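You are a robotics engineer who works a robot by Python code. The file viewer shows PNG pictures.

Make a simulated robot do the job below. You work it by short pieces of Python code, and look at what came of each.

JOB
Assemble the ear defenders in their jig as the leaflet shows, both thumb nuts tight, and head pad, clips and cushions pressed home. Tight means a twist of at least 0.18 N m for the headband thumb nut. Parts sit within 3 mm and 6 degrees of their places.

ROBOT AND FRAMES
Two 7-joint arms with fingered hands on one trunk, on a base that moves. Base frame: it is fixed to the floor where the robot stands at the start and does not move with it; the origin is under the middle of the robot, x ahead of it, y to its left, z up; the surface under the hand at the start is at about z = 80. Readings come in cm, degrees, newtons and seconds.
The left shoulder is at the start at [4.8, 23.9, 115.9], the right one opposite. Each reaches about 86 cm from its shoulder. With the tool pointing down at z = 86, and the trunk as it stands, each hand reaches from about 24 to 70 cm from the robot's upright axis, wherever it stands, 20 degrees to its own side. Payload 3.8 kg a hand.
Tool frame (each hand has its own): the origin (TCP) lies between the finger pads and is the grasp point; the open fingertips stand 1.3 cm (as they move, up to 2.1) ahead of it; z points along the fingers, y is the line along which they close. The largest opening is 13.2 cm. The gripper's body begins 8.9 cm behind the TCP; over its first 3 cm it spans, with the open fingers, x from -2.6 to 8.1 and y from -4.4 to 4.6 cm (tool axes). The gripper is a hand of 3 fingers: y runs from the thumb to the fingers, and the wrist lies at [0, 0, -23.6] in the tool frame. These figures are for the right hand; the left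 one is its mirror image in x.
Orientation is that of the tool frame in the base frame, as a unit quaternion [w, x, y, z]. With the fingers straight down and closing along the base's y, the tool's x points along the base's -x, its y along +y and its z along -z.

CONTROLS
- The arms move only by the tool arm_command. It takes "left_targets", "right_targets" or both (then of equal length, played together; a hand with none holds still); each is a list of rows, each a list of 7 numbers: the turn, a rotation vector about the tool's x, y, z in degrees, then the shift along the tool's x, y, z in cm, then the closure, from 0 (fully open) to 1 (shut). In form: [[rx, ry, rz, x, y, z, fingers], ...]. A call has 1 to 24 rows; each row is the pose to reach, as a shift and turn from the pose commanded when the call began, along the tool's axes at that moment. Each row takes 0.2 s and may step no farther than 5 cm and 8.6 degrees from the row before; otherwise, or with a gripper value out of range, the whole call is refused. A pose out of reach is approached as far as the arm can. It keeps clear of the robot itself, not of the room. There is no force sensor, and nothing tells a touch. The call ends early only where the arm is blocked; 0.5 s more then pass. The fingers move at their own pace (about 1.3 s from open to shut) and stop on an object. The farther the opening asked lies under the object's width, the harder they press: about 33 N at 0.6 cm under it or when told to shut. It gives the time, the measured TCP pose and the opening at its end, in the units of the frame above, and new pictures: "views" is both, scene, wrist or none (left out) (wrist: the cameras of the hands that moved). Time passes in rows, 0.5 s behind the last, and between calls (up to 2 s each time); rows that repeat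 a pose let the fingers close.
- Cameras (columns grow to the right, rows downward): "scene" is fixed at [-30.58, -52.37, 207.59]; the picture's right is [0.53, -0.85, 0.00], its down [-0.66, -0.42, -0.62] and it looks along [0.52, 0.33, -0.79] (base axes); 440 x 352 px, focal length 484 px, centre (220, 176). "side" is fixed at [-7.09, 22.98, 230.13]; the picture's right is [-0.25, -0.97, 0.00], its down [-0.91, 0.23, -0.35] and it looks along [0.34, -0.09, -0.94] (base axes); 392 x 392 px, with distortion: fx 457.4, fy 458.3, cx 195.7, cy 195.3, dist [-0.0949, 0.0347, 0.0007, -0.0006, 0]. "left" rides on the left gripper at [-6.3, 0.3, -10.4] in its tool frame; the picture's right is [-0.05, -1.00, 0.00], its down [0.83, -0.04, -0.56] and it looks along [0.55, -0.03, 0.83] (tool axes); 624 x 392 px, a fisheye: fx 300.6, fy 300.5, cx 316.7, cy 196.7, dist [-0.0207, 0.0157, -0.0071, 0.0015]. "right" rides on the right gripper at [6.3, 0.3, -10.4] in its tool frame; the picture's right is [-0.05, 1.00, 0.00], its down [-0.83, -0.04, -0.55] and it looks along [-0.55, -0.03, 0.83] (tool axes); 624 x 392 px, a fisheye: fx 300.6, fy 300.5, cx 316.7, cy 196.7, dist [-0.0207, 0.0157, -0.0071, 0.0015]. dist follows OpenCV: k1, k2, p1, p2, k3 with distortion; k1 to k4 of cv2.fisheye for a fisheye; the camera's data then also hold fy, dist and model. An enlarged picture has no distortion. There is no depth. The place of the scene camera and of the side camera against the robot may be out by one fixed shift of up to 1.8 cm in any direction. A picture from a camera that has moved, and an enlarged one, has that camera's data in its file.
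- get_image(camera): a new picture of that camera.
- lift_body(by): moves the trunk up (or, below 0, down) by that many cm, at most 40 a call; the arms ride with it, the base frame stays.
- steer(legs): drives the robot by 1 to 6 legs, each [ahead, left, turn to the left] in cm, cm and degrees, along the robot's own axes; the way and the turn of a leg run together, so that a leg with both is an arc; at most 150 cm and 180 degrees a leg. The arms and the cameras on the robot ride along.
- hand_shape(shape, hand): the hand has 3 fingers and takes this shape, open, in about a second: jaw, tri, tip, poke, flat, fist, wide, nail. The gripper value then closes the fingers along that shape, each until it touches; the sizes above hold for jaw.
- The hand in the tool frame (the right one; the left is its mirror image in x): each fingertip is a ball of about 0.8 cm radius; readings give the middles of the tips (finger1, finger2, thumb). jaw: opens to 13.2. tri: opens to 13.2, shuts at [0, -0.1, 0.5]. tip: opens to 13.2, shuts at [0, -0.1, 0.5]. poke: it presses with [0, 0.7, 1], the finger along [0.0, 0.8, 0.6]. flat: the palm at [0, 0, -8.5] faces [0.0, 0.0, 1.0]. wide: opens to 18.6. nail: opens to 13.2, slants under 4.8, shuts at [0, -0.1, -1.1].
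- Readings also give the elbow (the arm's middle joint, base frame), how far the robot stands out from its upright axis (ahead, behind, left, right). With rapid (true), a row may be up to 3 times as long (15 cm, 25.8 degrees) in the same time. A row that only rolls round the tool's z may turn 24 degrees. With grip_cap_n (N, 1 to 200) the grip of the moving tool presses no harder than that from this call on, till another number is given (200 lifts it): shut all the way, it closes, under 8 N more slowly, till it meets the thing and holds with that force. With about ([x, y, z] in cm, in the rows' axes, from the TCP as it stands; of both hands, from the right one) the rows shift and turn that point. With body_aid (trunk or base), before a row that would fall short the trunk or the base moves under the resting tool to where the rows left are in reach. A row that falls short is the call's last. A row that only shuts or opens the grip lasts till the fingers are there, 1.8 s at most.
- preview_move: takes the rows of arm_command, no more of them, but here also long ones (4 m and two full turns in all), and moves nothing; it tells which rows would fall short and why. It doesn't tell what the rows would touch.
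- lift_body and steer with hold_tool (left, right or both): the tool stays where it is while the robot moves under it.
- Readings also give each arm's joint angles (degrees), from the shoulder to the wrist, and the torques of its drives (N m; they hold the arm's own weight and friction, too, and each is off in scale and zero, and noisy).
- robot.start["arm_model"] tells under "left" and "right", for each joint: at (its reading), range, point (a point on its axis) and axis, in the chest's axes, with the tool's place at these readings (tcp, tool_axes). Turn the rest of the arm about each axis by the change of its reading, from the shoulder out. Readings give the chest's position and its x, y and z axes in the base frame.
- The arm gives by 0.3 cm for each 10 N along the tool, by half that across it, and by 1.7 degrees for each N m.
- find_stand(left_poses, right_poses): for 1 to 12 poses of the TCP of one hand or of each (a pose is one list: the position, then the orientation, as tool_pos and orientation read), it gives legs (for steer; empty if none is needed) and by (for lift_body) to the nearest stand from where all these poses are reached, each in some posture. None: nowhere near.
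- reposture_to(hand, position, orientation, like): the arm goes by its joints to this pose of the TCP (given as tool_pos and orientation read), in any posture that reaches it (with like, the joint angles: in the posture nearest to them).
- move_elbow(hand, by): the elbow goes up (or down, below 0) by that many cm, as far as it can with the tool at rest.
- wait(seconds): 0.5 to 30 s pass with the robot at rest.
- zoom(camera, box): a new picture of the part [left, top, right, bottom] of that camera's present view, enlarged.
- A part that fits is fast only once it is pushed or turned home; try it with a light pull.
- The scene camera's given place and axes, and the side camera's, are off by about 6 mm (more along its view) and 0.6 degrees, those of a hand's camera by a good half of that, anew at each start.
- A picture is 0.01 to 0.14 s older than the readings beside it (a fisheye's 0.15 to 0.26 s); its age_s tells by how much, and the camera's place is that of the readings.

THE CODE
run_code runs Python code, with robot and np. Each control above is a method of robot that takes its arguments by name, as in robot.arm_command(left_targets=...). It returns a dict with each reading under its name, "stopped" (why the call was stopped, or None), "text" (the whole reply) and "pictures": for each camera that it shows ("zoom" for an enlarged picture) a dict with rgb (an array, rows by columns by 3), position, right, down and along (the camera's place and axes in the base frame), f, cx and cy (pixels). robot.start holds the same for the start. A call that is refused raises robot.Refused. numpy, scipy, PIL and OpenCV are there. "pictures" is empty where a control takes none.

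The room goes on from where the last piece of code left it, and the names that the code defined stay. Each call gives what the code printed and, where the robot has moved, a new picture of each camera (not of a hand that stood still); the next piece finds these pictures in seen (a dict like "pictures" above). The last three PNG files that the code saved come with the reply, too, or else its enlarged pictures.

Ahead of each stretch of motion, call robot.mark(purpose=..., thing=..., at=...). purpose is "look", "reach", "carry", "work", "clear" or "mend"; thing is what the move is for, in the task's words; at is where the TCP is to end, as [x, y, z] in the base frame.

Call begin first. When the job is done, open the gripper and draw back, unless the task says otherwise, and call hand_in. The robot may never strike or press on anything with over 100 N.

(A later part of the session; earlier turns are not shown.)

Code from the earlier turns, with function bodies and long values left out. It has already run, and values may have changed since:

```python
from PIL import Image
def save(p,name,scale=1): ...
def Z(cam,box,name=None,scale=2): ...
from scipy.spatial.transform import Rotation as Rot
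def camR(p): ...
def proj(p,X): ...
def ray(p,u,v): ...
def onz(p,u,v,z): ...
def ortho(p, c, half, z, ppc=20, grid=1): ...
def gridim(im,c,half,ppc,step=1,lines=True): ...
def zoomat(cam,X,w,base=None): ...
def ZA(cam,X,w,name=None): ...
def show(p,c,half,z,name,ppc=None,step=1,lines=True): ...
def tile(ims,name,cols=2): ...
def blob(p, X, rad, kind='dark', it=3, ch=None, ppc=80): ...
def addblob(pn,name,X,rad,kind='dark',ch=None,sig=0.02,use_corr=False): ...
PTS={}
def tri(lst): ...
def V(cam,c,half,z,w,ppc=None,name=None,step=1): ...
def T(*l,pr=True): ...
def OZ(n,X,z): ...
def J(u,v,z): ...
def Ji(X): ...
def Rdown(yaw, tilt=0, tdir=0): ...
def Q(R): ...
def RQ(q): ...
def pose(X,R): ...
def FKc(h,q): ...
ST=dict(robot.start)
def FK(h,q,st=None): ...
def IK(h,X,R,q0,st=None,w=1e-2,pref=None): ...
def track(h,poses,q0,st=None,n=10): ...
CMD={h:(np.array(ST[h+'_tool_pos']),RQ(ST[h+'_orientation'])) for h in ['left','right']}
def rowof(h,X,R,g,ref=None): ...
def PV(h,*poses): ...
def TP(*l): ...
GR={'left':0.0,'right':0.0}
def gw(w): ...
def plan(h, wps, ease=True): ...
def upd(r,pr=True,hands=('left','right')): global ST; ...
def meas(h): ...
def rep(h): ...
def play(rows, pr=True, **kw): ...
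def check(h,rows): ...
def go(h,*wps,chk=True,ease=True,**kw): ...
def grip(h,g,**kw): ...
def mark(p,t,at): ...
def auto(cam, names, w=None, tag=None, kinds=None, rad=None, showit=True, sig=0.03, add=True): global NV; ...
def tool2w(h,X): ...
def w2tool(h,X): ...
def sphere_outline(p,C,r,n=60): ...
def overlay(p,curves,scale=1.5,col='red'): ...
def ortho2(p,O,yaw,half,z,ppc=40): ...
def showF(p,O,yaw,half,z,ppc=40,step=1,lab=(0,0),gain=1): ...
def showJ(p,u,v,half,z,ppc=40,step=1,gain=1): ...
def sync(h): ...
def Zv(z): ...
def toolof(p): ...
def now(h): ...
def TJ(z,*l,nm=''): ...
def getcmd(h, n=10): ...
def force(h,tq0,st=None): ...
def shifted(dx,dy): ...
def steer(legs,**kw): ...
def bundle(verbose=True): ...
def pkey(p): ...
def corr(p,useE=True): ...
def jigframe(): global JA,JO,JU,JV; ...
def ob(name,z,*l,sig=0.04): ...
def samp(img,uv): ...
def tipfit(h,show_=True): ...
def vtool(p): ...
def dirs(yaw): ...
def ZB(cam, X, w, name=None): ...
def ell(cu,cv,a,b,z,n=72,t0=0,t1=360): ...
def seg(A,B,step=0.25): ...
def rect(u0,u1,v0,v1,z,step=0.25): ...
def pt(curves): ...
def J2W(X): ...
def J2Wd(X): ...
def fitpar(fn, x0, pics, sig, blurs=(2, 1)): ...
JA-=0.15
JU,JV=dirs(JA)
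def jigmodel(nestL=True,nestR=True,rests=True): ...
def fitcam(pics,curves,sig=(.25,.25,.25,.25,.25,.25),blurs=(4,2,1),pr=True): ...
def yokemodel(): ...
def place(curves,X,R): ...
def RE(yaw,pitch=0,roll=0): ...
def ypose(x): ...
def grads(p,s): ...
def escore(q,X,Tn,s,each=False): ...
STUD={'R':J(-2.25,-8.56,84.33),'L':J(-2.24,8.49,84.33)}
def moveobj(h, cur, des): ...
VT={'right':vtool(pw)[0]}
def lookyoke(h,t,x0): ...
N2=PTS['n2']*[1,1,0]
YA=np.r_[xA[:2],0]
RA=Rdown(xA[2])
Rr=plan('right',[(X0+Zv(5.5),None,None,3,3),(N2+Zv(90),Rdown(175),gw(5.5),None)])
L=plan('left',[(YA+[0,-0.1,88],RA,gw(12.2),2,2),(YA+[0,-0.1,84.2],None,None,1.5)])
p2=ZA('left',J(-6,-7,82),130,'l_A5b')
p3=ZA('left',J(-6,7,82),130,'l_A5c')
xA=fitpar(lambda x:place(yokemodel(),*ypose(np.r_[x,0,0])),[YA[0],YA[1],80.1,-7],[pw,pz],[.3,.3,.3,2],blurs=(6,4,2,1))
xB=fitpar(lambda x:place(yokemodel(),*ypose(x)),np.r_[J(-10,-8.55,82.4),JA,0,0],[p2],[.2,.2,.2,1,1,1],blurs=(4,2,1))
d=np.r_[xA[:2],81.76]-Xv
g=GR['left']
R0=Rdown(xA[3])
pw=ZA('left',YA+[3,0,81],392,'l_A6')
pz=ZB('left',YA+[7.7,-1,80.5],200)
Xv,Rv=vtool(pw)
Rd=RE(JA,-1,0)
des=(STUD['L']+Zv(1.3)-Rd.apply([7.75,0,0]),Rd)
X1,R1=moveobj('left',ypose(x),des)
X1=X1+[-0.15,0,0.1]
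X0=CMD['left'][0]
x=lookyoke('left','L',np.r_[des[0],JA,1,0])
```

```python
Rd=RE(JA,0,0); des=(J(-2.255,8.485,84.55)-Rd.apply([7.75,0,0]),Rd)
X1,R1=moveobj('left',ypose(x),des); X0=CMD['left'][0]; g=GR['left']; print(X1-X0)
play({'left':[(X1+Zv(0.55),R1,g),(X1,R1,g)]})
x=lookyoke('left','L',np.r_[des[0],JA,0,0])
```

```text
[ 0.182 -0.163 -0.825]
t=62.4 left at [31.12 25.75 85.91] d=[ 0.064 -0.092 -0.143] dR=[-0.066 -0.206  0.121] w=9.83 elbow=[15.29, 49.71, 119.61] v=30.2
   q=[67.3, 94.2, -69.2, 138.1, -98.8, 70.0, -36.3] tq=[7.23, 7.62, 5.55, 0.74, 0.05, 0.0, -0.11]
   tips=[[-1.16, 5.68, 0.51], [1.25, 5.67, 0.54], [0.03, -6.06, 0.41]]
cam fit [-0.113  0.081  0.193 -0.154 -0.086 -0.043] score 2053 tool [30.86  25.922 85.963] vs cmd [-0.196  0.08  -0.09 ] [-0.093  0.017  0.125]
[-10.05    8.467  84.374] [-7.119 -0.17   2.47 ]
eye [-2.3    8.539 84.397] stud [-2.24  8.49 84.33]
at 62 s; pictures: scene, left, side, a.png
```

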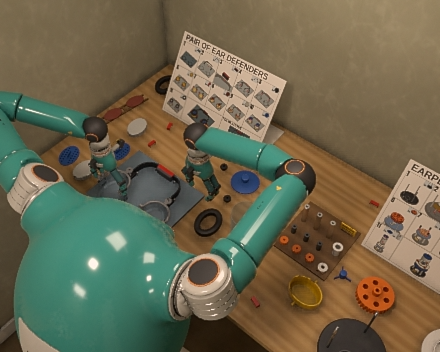

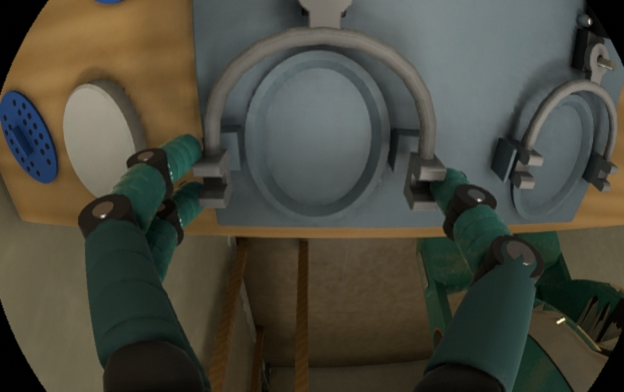

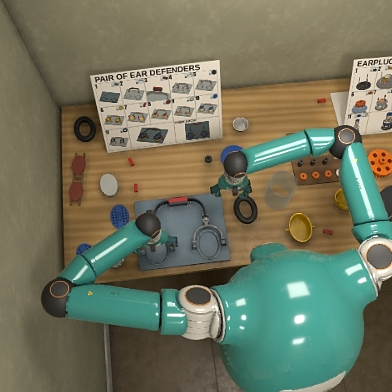

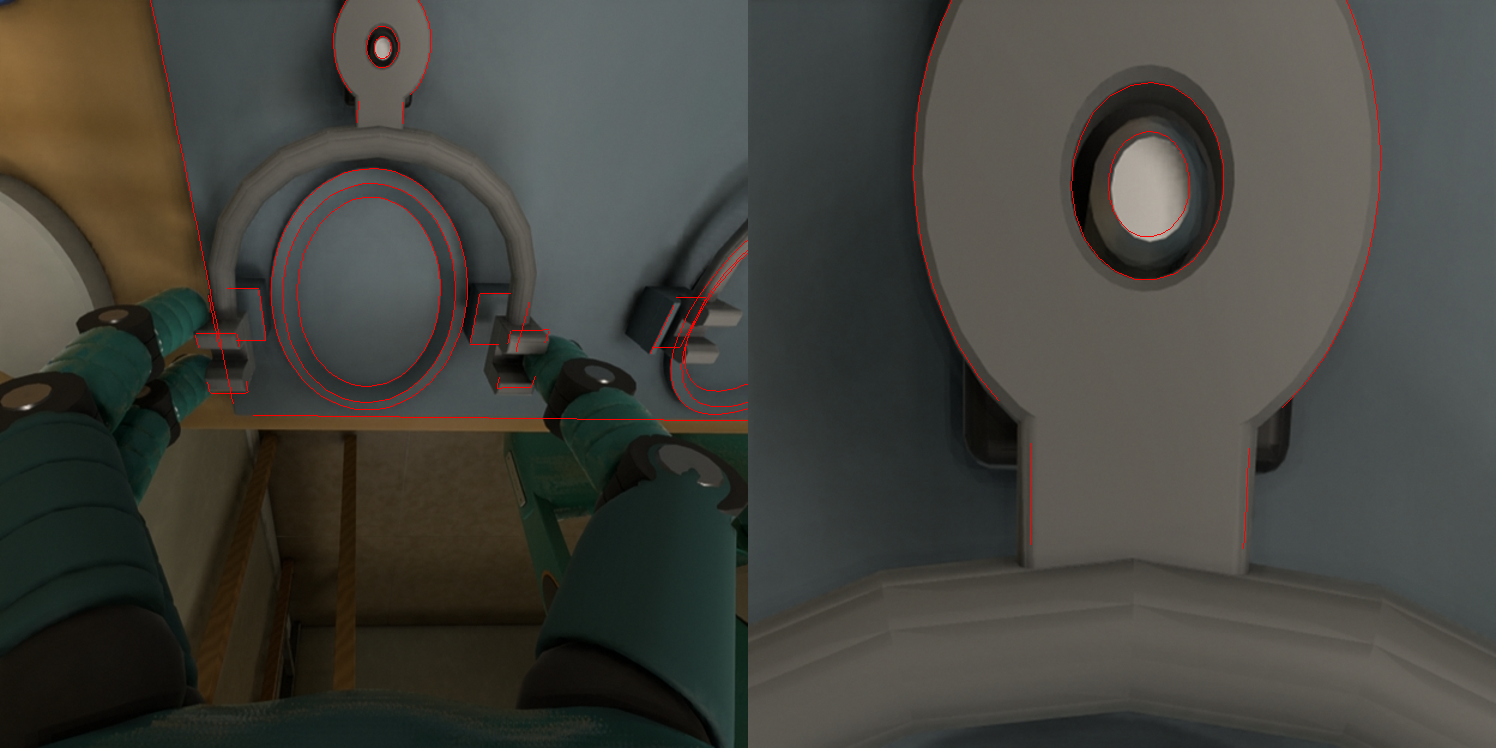

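```python
X0,R0=CMD['left']; X1=X0+0.04*JU-0.05*JV; Rp=lambda a: Rot.from_rotvec(np.radians(a)*JV)*R0
play({'left':[(X1+Zv(-0.3),R0,g),(X1+Zv(-0.8),Rp(0.8),g),(X1+Zv(-1.2)+0.03*JU,Rp(2),g),(X1+Zv(-1.45)+0.05*JU,Rp(3),g)]})
x=lookyoke('left','L',np.r_[J(-10,8.47,83.0),JA,2,0])
```

```text
t=63.7 left at [30.99 25.69 84.54] d=[-0.148 -0.091 -0.063] dR=[0.031 0.115 0.214] w=10.0 elbow=[16.66, 49.02, 118.44] v=29.7
   q=[66.7, 91.1, -70.1, 134.8, -97.7, 71.8, -37.6] tq=[8.01, 7.42, 5.32, 0.53, 0.07, 0.07, -0.08]
   tips=[[-1.16, 5.68, 0.51], [1.25, 5.67, 0.54], [0.0, -5.97, 0.43]]
cam fit [-0.227  0.066  0.028  0.206  0.061 -0.031] score 2000 tool [31.018 25.984 84.624] vs cmd [-0.12   0.204  0.021] [-0.123 -0.077  0.182]
[-9.781  8.571 83.138] [-7.058 -8.694  1.642]
eye [-2.12   8.651 84.31 ] stud [-2.24  8.49 84.33]
at 64 s; pictures: scene, left, side, a.png
```

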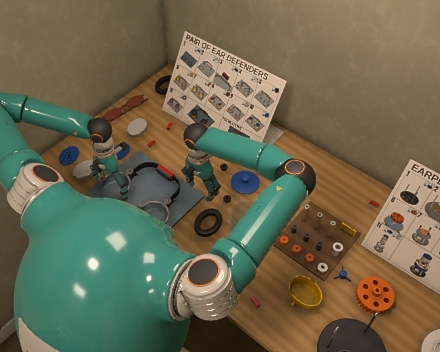

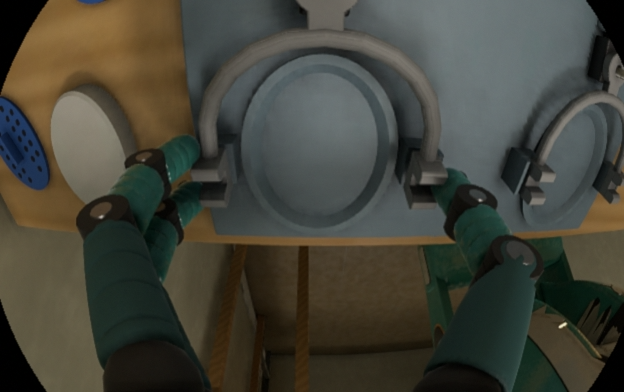

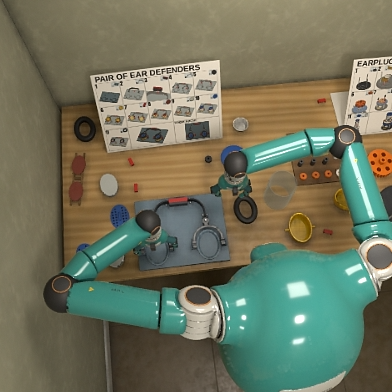

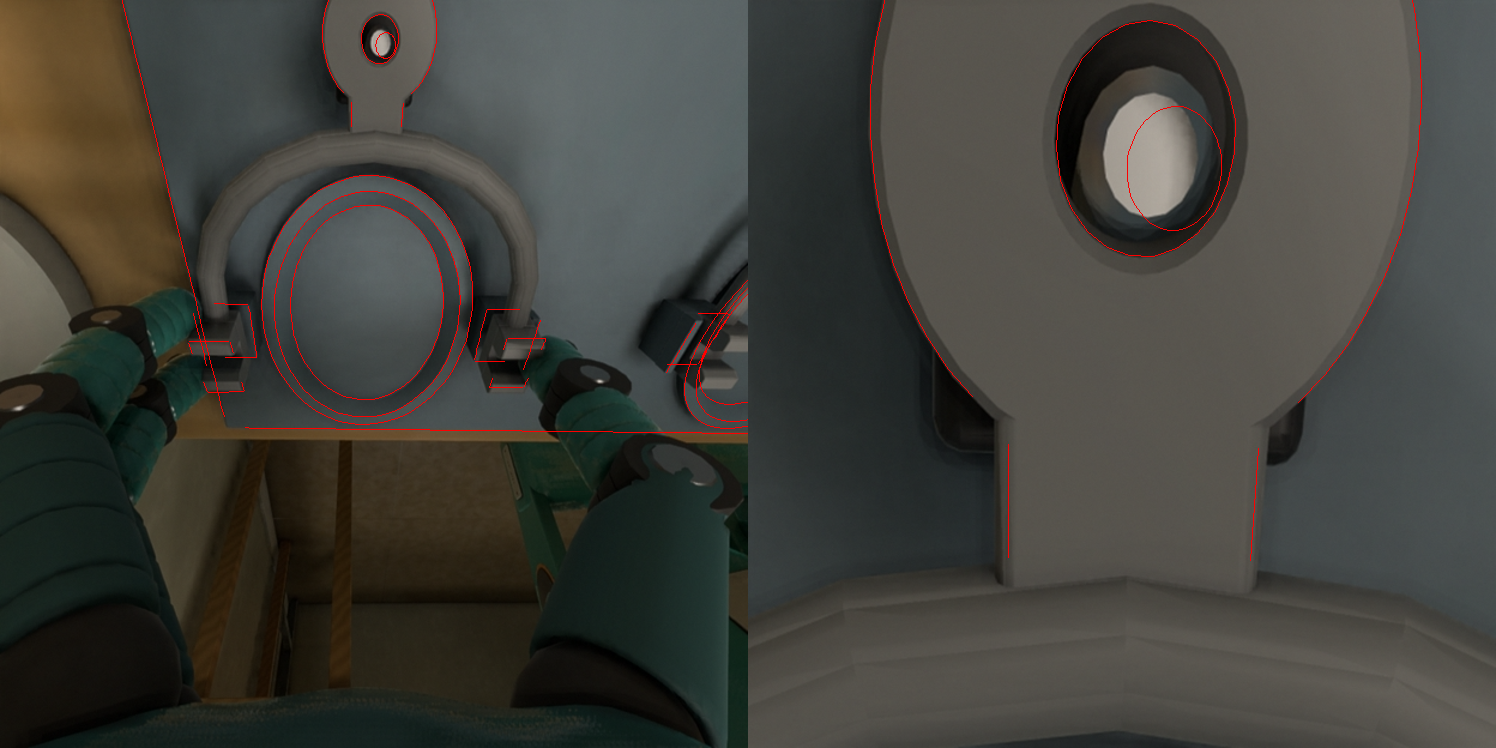

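```python
X0,R0=CMD['left']; piv=x[:3]+Zv(1.0); Xv=VT['left']
def rowp(a,sh): 
    dR=Rot.from_rotvec(np.radians(a)*JV); return (X0+sh+dR.apply(Xv-piv)-(Xv-piv),dR*R0,g)
sh=-0.14*JV-0.1*JU
play({'left':[rowp(0,sh),rowp(2.5,sh),rowp(5.5,sh),rowp(8.5,sh)]})
x=lookyoke('left','L',np.r_[J(-10,8.47,83.1),JA,-2,0])
```

```text
t=65.0 left at [31.07 25.65 84.48] d=[-0.022  0.004 -0.13 ] dR=[ 0.001 -0.101 -0.   ] w=9.92 elbow=[19.18, 48.31, 117.26] v=29.4
   q=[69.3, 86.0, -70.3, 128.2, -89.9, 79.2, -41.1] tq=[8.59, 7.74, 5.78, 0.73, 0.28, 0.14, -0.21]
   tips=[[-1.2, 5.8, 0.53], [1.21, 5.76, 0.56], [0.0, -6.16, 0.38]]
cam fit [-0.26   0.035  0.174  0.035  0.096 -0.009] score 1882 tool [31.053 25.729 84.64 ] vs cmd [-0.04   0.084  0.031] [-0.012 -0.045 -0.062]
[-10.022   8.373  83.284] [-7.413  4.677  0.429]
eye [-2.298  8.405 82.652] stud [-2.24  8.49 84.33]
at 65 s; pictures: scene, left, side, a.png
```

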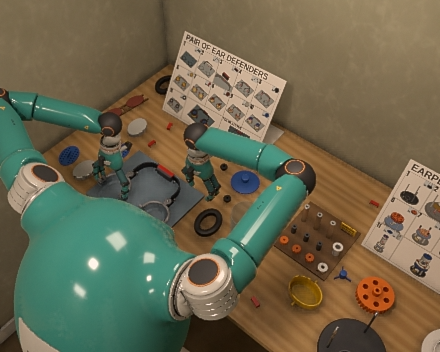

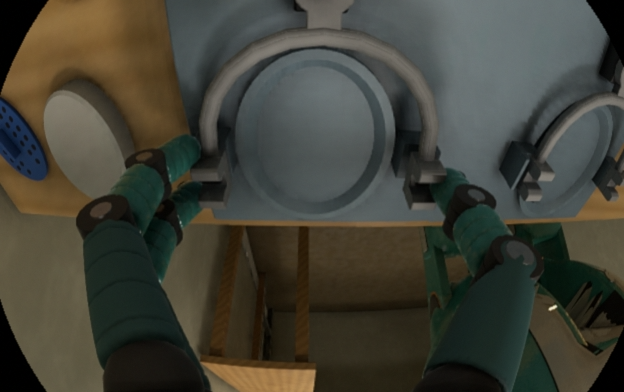

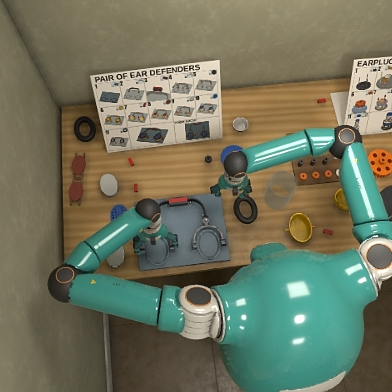

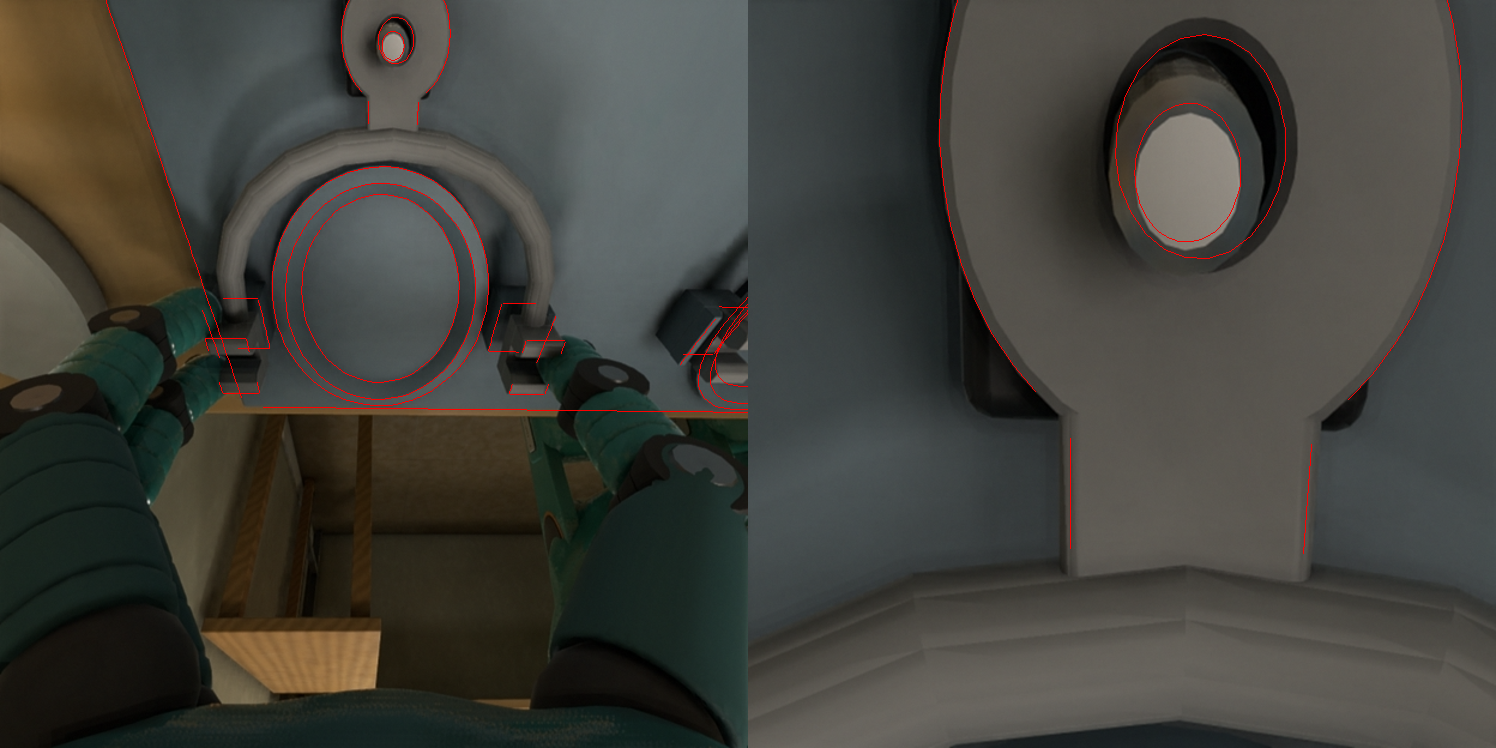

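```python
X0,R0=CMD['left']; X1=X0+0.09*JV+Zv(-0.25)
play({'left':[(X1,R0,g),(X1,R0,gw(12))]},pr=False)
mark('clear','yoke',[46,27,90])
go('left',(X1+Zv(5.5)+0.6*JU,None,None,3,3),([46,27,91],Rdown(10),gw(6)))
l1=ZA('left',J(-7,8.5,82),170,'l_d1'); l2=ZA('left',J(-7,-8.5,82),150,'l_d2'); l3=ZA('left',J(0,0,82),392,'l_d3'); s1=ZA('side',J(-7,0,82),100,'s_d')
fitcam([l1,l2,l3],jigmodel())
YK={}
for t,vv,p in [('L',8.5,l1),('R',-8.55,l2)]:
    YK[t]=fitpar(lambda x:place(yokemodel(),*ypose(x)),np.r_[J(-10,vv,82.5),JA,0,0],[p,s1],[.2,.2,.2,1,2,2],blurs=(4,2,1)); print(t,Ji(YK[t][:3]),YK[t][3:])
tile([overlay(corr(p),place(yokemodel(),*ypose(YK['L']))+place(yokemodel(),*ypose(YK['R'])),sc) for p,sc in ((l1,1.2),(s1,1.9))],'a.png')
```

```text
6 rows; every row is in reach
t=68.2 left at [45.99 27.02 90.88] d=[-0.01  0.02 -0.12] dR=[0.104 0.124 0.098] w=6.44 elbow=[23.17, 46.01, 117.47] v=27.6
   q=[78.0, 78.9, -63.7, 106.4, -88.9, 84.5, -34.5] tq=[11.02, 7.5, 6.97, -0.01, -0.07, -0.11, -0.11]
   tips=[[-1.19, 3.95, 0.55], [1.19, 3.87, 0.56], [-0.02, -4.23, 0.41]]
cam fit [-0.19   0.048  0.058 -0.162 -0.053  0.173] score 2418 tool [46.034 27.068 91.107] vs cmd [0.034 0.068 0.107] [-0.101  0.146 -0.026]
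L [-10.146   8.452  82.442] [-7.546  0.661 -0.148]
R [-10.134  -8.547  82.403] [-7.511 -1.108  0.735]
at 68 s; pictures: scene, left, side, a.png
```

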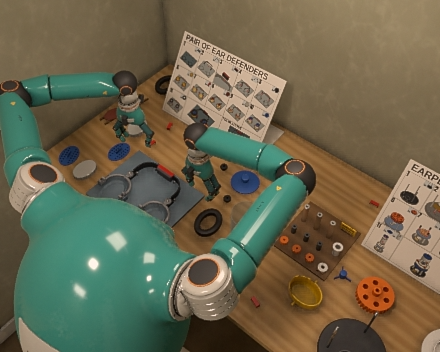

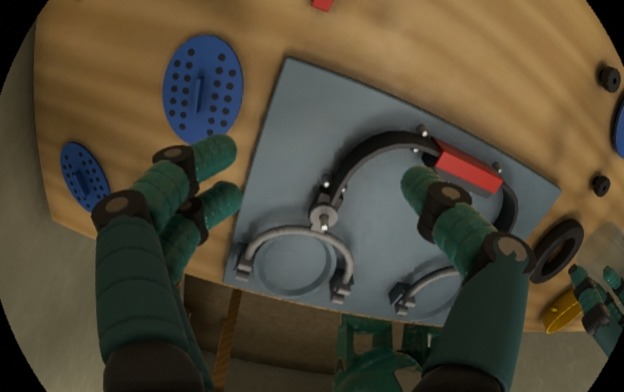

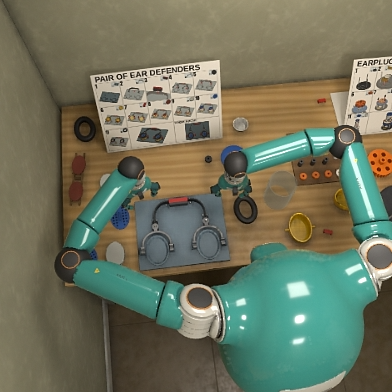

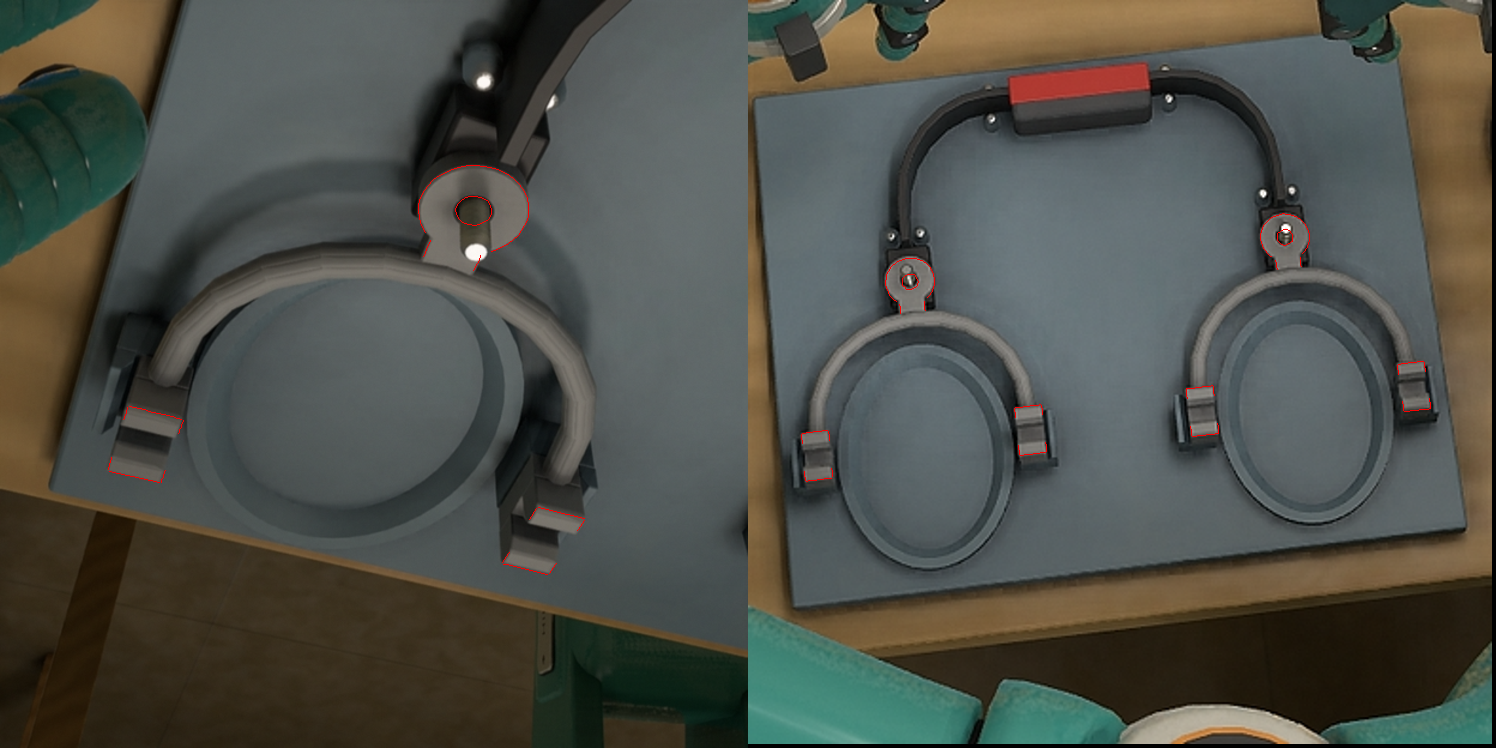

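```python
r1=ZA('right',J(-5,-7,82),200,'r_e1'); r2=ZA('right',J(-3,8,82),150,'r_e2'); r3=ZA('right',J(2,-14,82),392,'r_e3')
fitcam([r1,r2,r3],jigmodel())
ims=[]
for t,vv,cams in [('L',8.5,['side','scene','left','right']),('R',-8.55,['side','scene','right'])]:
    for cam in cams:
        p=ZA(cam,STUD[t],{'scene':73}.get(cam,65),cam+'_st'+t); ims.append(showJ(p,-2.3,vv,1,84.33,150,0.5,1.5))
ims.append(ims[0])
ims+=[Image.fromarray(ZA(c,X,66)['rgb']).resize((300,300),Image.BICUBIC) for c,X in [('left',PTS['n2']-Zv(.8)),('left',PTS['n1']-Zv(.8)),('right',PTS['n2']-Zv(.8))]]
tile(ims,'a.png',4)
save(ZA('left',PTS['n1']-Zv(.8),40,'l_nut'),'b.png',1.3)
```

```text
cam fit [-0.076 -0.207  0.248  0.037 -0.493 -0.097] score 2107 tool [41.16  -1.64  90.082] vs cmd [ 0.034 -0.039  0.135] [ 0.486 -0.091 -0.054]
at 68 s; pictures: a.png, b.png
```

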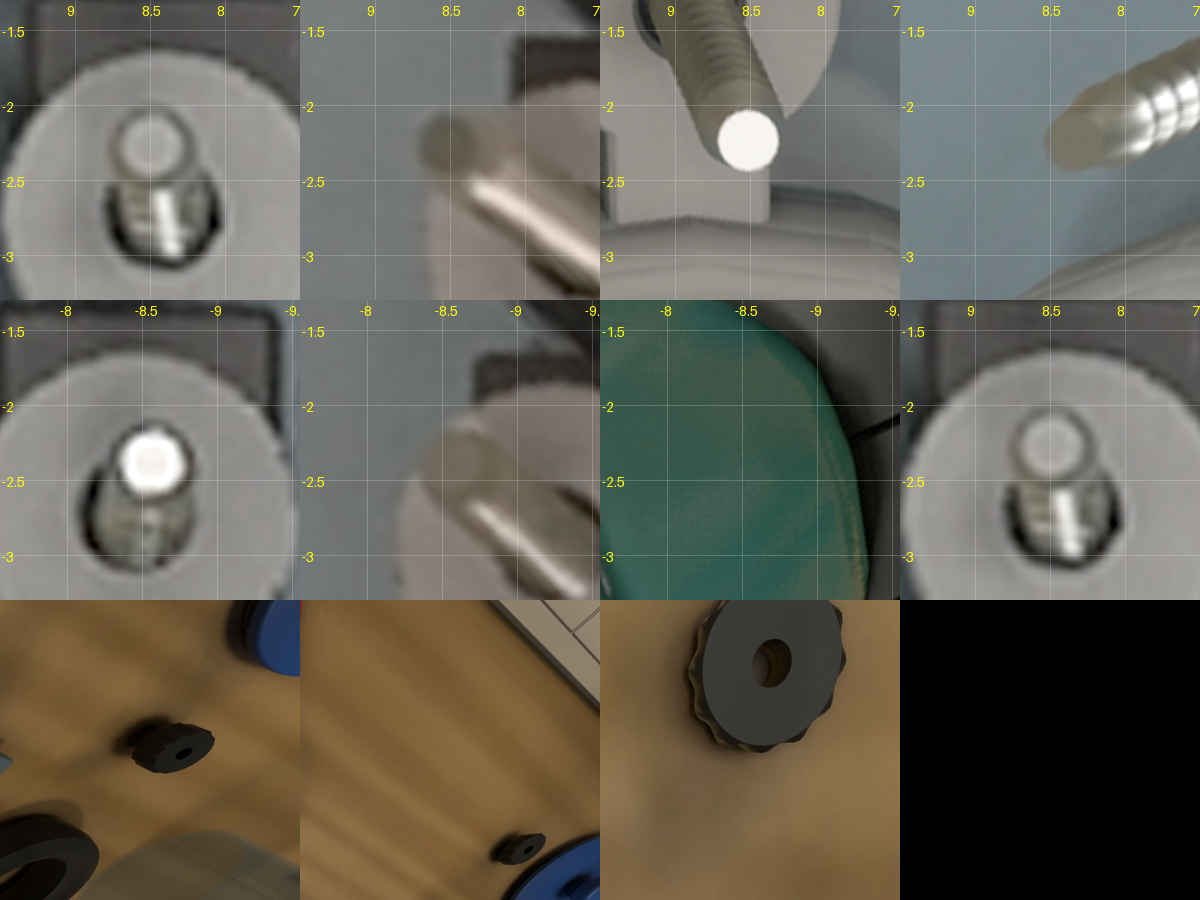

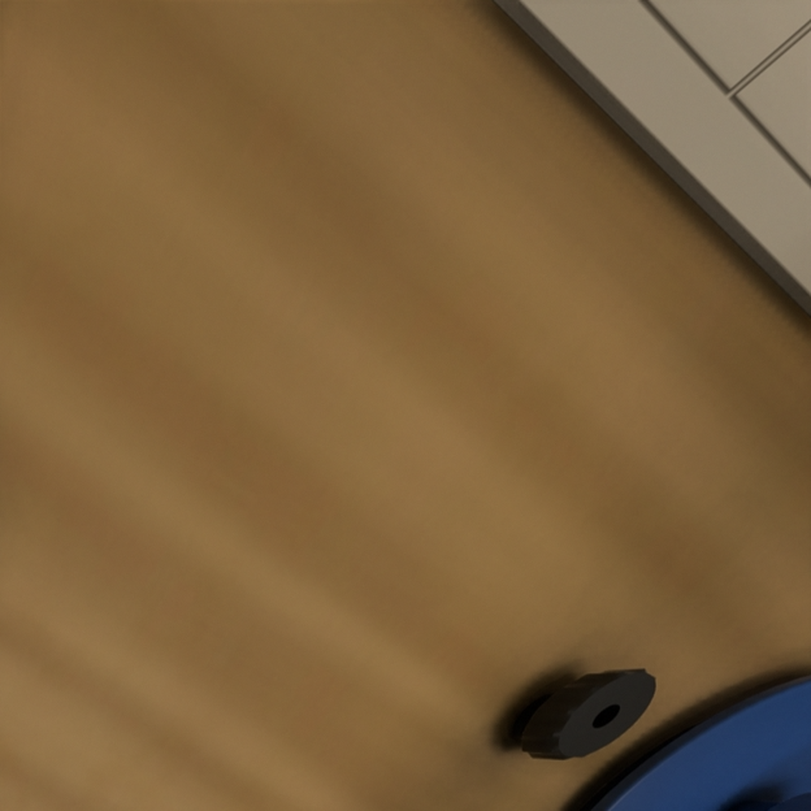

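```python
STUD={'R':J(-2.38,-8.57,84.33),'L':J(-2.26,8.5,84.33)}
def nutmodel(): return [ell(0,0,1.2,1.2,0,60),ell(0,0,.34,.34,0,30)]
yN=152; RN=Rdown(yN); u,v=dirs(yN)
mark('reach','thumb nut',N2+Zv(81.85))
go('right',(N2-0.2*v+Zv(87),RN,gw(4.2),3,2),(N2-0.2*v+Zv(84),None,None,1.6))
def looknut(h,X0,sig=(.3,.3,.3),name='a.png',extra=[]):
    p=ZB(h,X0,110); Xv,Rv=vtool(p); VT[h]=Xv
    x=fitpar(lambda x:[c+x for c in nutmodel()],X0,[p]+extra,sig,blurs=(8,4,2,1))
    print('nut top',x,'J',Ji(x),'in tool',Rv.inv().apply(x-Xv))
    tile([overlay(corr(q),[c+x for c in nutmodel()],700/q['rgb'].shape[1]) for q in [p]+extra],name,3); return x
xn=looknut('right',PTS['n2'])
```

```text
6 rows; every row is in reach
t=69.8 right at [48.07 -6.77 83.91] d=[ 0.094  0.018 -0.09 ] dR=[-0.    -0.    -0.017] w=4.3 elbow=[37.25, -33.62, 114.42] v=-49.4
   q=[96.4, 35.0, -84.9, 88.1, 87.5, -76.5, -168.0] tq=[17.9, 5.01, 4.69, 0.88, 0.11, 0.15, -0.03]
   tips=[[1.19, 2.87, 0.49], [-1.16, 2.87, 0.52], [0.03, -3.01, 0.38]]
nut top [47.864 -7.035 81.382] J [ 11.234 -21.664  81.382] in tool [-0.237  0.262  2.601]
at 70 s; pictures: scene, right, left, side
```

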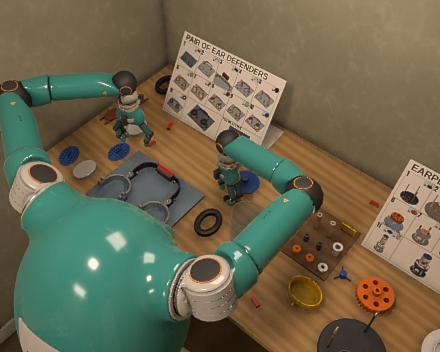

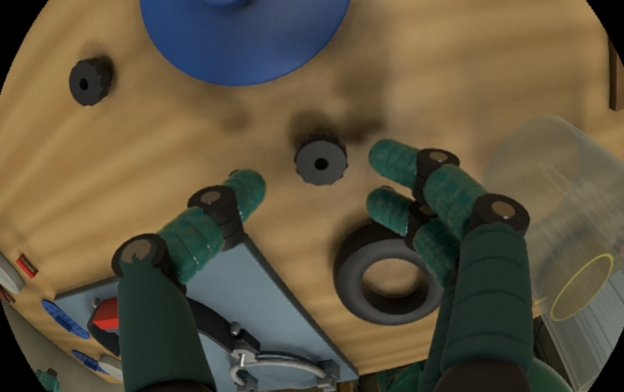

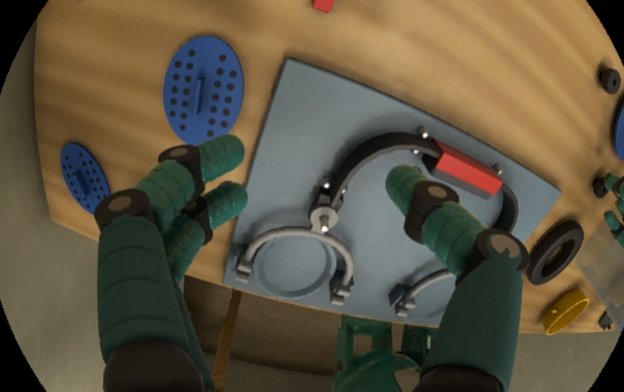

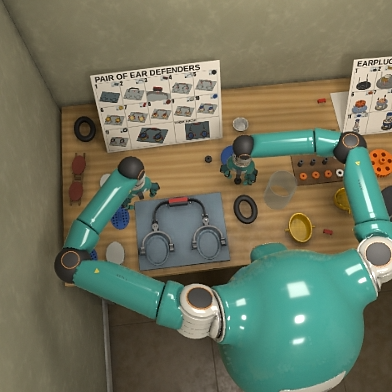

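```python
w1=ZA('right',J(0,-5,82),250,'r_f1'); w2=ZA('right',PTS['n1'],100,'r_f2'); w3=ZA('right',PTS['n2'],90,'r_f3')
fitcam([w1,w2,w3],jigmodel()+[ell(*PTS[n][:2],.34,.34,PTS[n][2],60) for n in ('n1','n2')])
x=fitpar(lambda x:[ell(x[0],x[1],x[2],x[2],PTS['n2'][2],60),ell(x[0],x[1],x[3],x[3],PTS['n2'][2],30)],[PTS['n2'][0],PTS['n2'][1],1.18,.34],[w3],[.1,.1,.1,.05]); print(x,PTS['n2'])
show(corr(w3),PTS['n2'],2,PTS['n2'][2],'n.png',ppc=200,step=0.5)
Xv,Rv=vtool(w3); print(Rv.inv().apply(np.r_[x[:2],PTS['n2'][2]]-Xv))
```

```text
cam fit [-0.057  0.16  -0.138 -0.248 -0.035  0.069] score 1306 tool [48.141 -6.806 84.214] vs cmd [ 0.166 -0.018  0.214] [ 0.082  0.165 -0.038]
[47.883 -6.963  1.183  0.338] [47.882 -6.964 81.778]
[-0.146  0.26   2.436]
at 70 s; pictures: n.png
```

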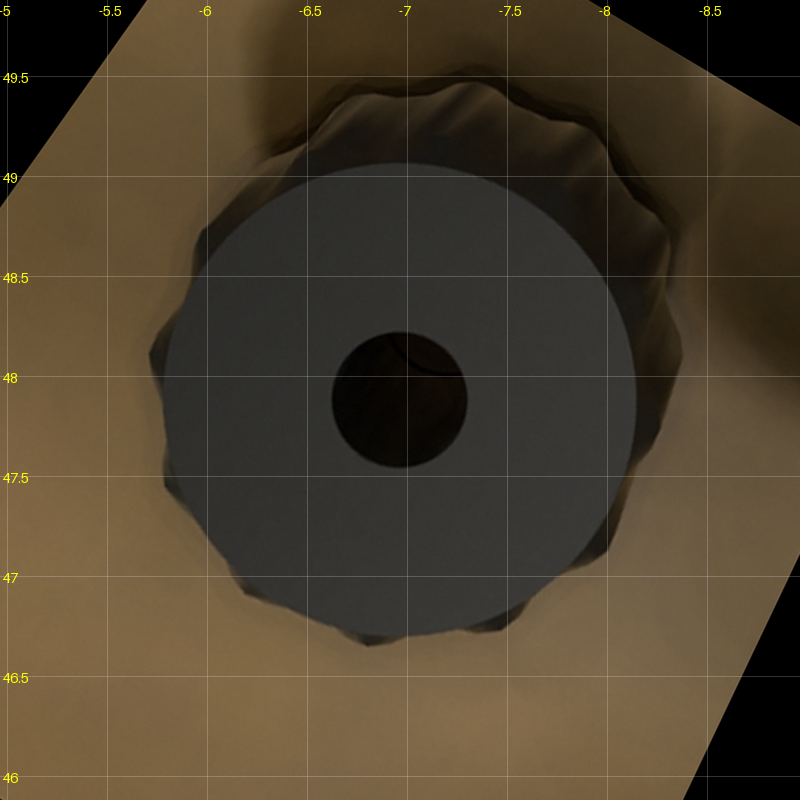

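```python
def nutmodel(): return [ell(0,0,1.183,1.183,0,60),ell(0,0,.338,.338,0,30)]
X0,R0=CMD['right']; d=Rv.apply([-0.146,0.02,2.42]); g=GR['right']
play({'right':[(X0+d*[1,1,0.45],R0,g),(X0+d,R0,g),(X0+d,R0,1.0)]},grip_cap_n=15)
def looknut(h,X0,sig=(.3,.3,.3,3,3),name='n.png',extra=[],free=True):
    p=ZB(h,X0,110); Xv,Rv=vtool(p); VT[h]=Xv
    fn=lambda x:place(nutmodel(),x[:3],RE(0,x[3],x[4]))
    x=fitpar(fn,np.r_[X0,0,0],[p]+extra,sig,blurs=(8,4,2,1))
    print('nut top',x,'J',Ji(x[:3]),'in tool',Rv.inv().apply(x[:3]-Xv))
    ims=[overlay(corr(q),fn(x),600/q['rgb'].shape[1]) for q in [p]+extra]; tile(ims,name,len(ims)); return x
xn=looknut('right',PTS['n2'])
```

```text
t=72.1 right at [48.07 -6.93 81.65] d=[ 0.24  -0.197  0.07 ] dR=[-0.028 -0.111 -0.017] w=1.9 elbow=[37.23, -33.41, 113.61] v=-49.2
   q=[95.4, 34.2, -86.9, 87.4, 86.2, -74.2, -167.9] tq=[17.81, 4.89, 4.86, 0.69, 0.04, 0.08, -0.02]
   tips=[[1.26, 1.44, 0.54], [-1.09, 1.5, 0.57], [0.0, -1.86, 0.39]]
nut top [47.804 -7.012 81.921  0.104 -0.303] J [ 11.171 -21.649  81.921] in tool [-0.108  0.065 -0.069]
at 72 s; pictures: scene, right, side, n.png
```

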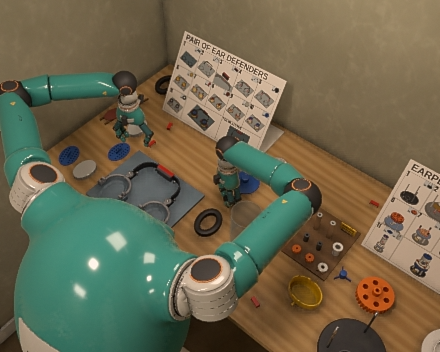

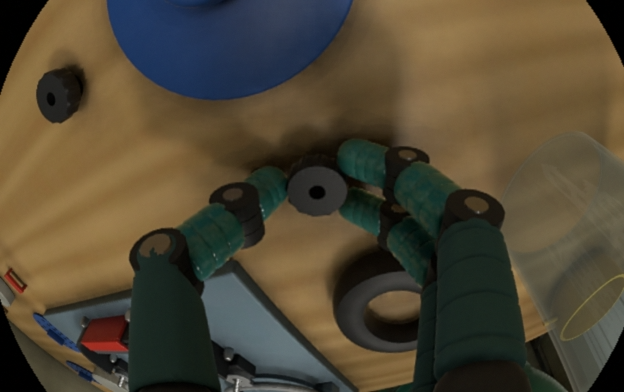

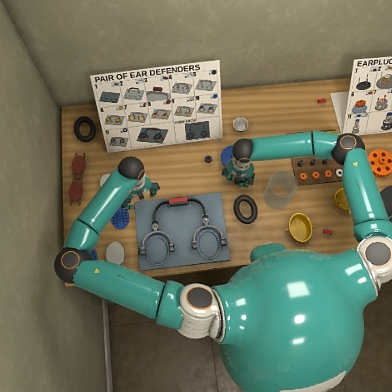

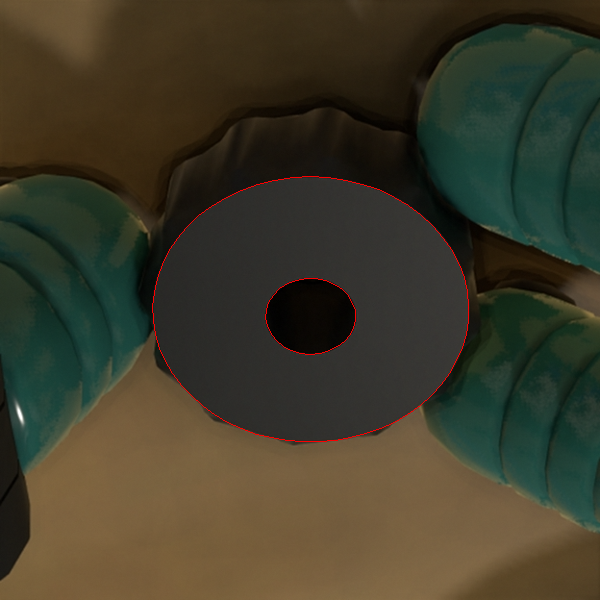

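```python
RN=Rdown(174); X0=CMD['right'][0]
NIT=np.array([-0.08,0.07,-0.05])
Xt=STUD['R']+Zv(2.8)-RN.apply(NIT)+[-0.1,-0.03,-0.2]
mark('carry','thumb nut',Xt-Zv(1.5))
go('right',(X0+Zv(6),None,None,3,3),(Xt+Zv(2.3),RN,None,3.5,1.5),(Xt,None,None,1.3))
def yokes(): return place(yokemodel(),*ypose(YK['L']))+place(yokemodel(),*ypose(YK['R']))
def loc(h,extra=None,pts=((-8,-8,200),(-8,8,200),(0,0,392)),**kw):
    ps=[ZA(h,J(a,b,82),w) for a,b,w in pts]; fitcam(ps,jigmodel(**kw)+(extra if extra is not None else [])); VT[h]=vtool(ps[0])[0]; return ps
ps=loc('right',yokes())
s1=ZA('side',STUD['R']+Zv(2),65); s2=ZA('scene',STUD['R']+Zv(2),73)
xn=looknut('right',STUD['R']+Zv(2.8),extra=[])
tile([overlay(corr(q),place(nutmodel(),xn[:3],RE(0,xn[3],xn[4]))+[ell(*STUD['R'][:2],.2,.2,84.33)],sc) for q,sc in ((s1,2),(s2,2))],'m.png')
```

```text
10 rows; every row is in reach
t=74.5 right at [36.18  7.86 86.94] d=[0.077 0.073 0.06 ] dR=[0.126 0.223 0.155] w=1.89 elbow=[37.07, -21.61, 116.14] v=-37.5
   q=[104.6, 15.2, -83.7, 90.7, 89.1, -79.5, -166.9] tq=[15.88, 5.22, 4.71, 0.97, 0.04, 0.13, 0.05]
   tips=[[1.26, 1.44, 0.54], [-1.09, 1.5, 0.57], [0.01, -1.77, 0.27]]
cam fit [-0.176  0.099  0.033 -0.112 -0.248  0.206] score 2704 tool [36.164  7.889 87.168] vs cmd [0.062 0.102 0.288] [ 0.209  0.419 -0.051]
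nut top [35.997  7.745 87.346 -1.098  1.046] J [-2.497 -8.597 87.346] in tool [-0.153  0.161 -0.177]
at 75 s; pictures: scene, right, side, n.png, m.png
```

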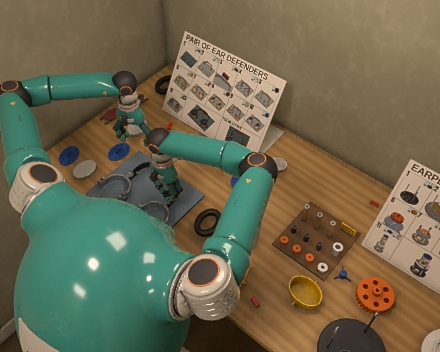

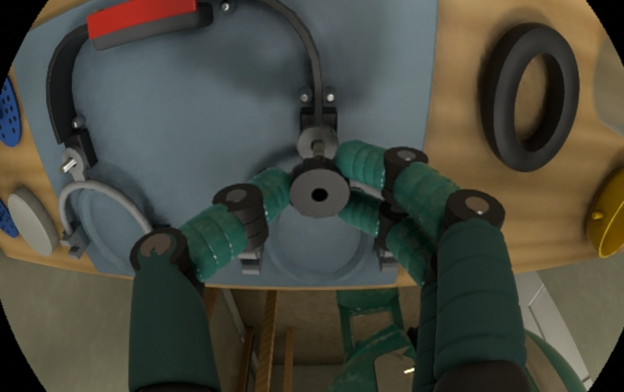

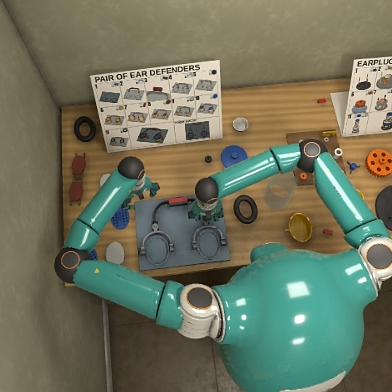

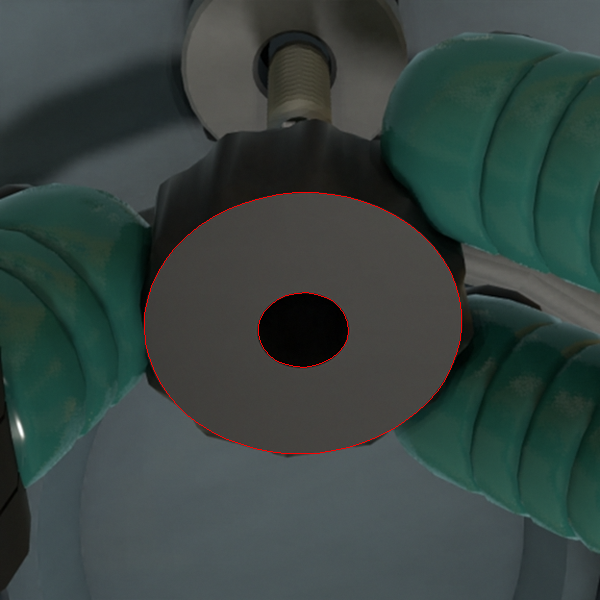

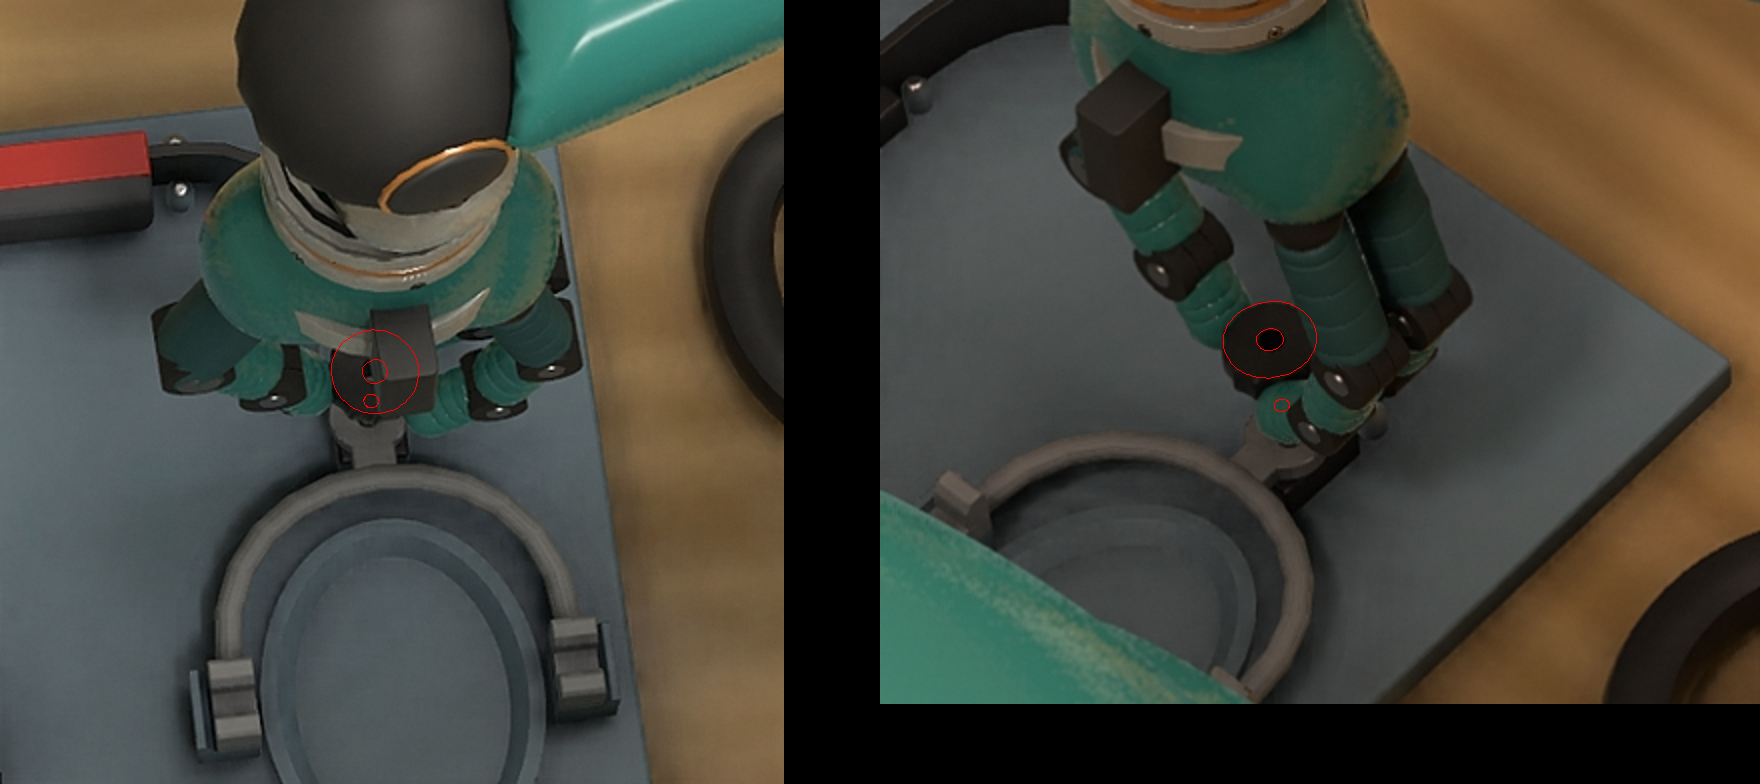

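```python
X0,R0=CMD['right']; g=GR['right']; X1=X0+0.1*JU+0.0*JV
play({'right':[(X1+Zv(-0.55),R0,g),(X1+Zv(-1.1),R0,g)]})
TQ0=ST['right_joint torques']
ps=loc('right',yokes()); s2=ZA('scene',STUD['R']+Zv(2),73)
xn=looknut('right',STUD['R']+Zv(1.9),extra=[s2])
```

```text
t=75.3 right at [36.4   7.86 85.94] d=[0.198 0.086 0.16 ] dR=[0.241 0.217 0.155] w=1.89 elbow=[36.79, -21.55, 115.64] v=-37.5
   q=[103.6, 14.7, -84.5, 89.8, 88.1, -78.7, -167.3] tq=[15.94, 4.74, 4.57, 1.72, 0.19, 0.15, -0.1]
   tips=[[1.26, 1.44, 0.54], [-1.09, 1.5, 0.57], [0.01, -1.77, 0.27]]
cam fit [-0.264  0.113 -0.094 -0.066 -0.097  0.096] score 3267 tool [36.339  7.94  86.08 ] vs cmd [0.137 0.166 0.3  ] [0.274 0.403 0.023]
nut top [36.168  7.799 86.252 -1.049  1.421] J [-2.334 -8.52  86.252] in tool [-0.156  0.157 -0.171]
at 75 s; pictures: scene, right, side, n.png
```

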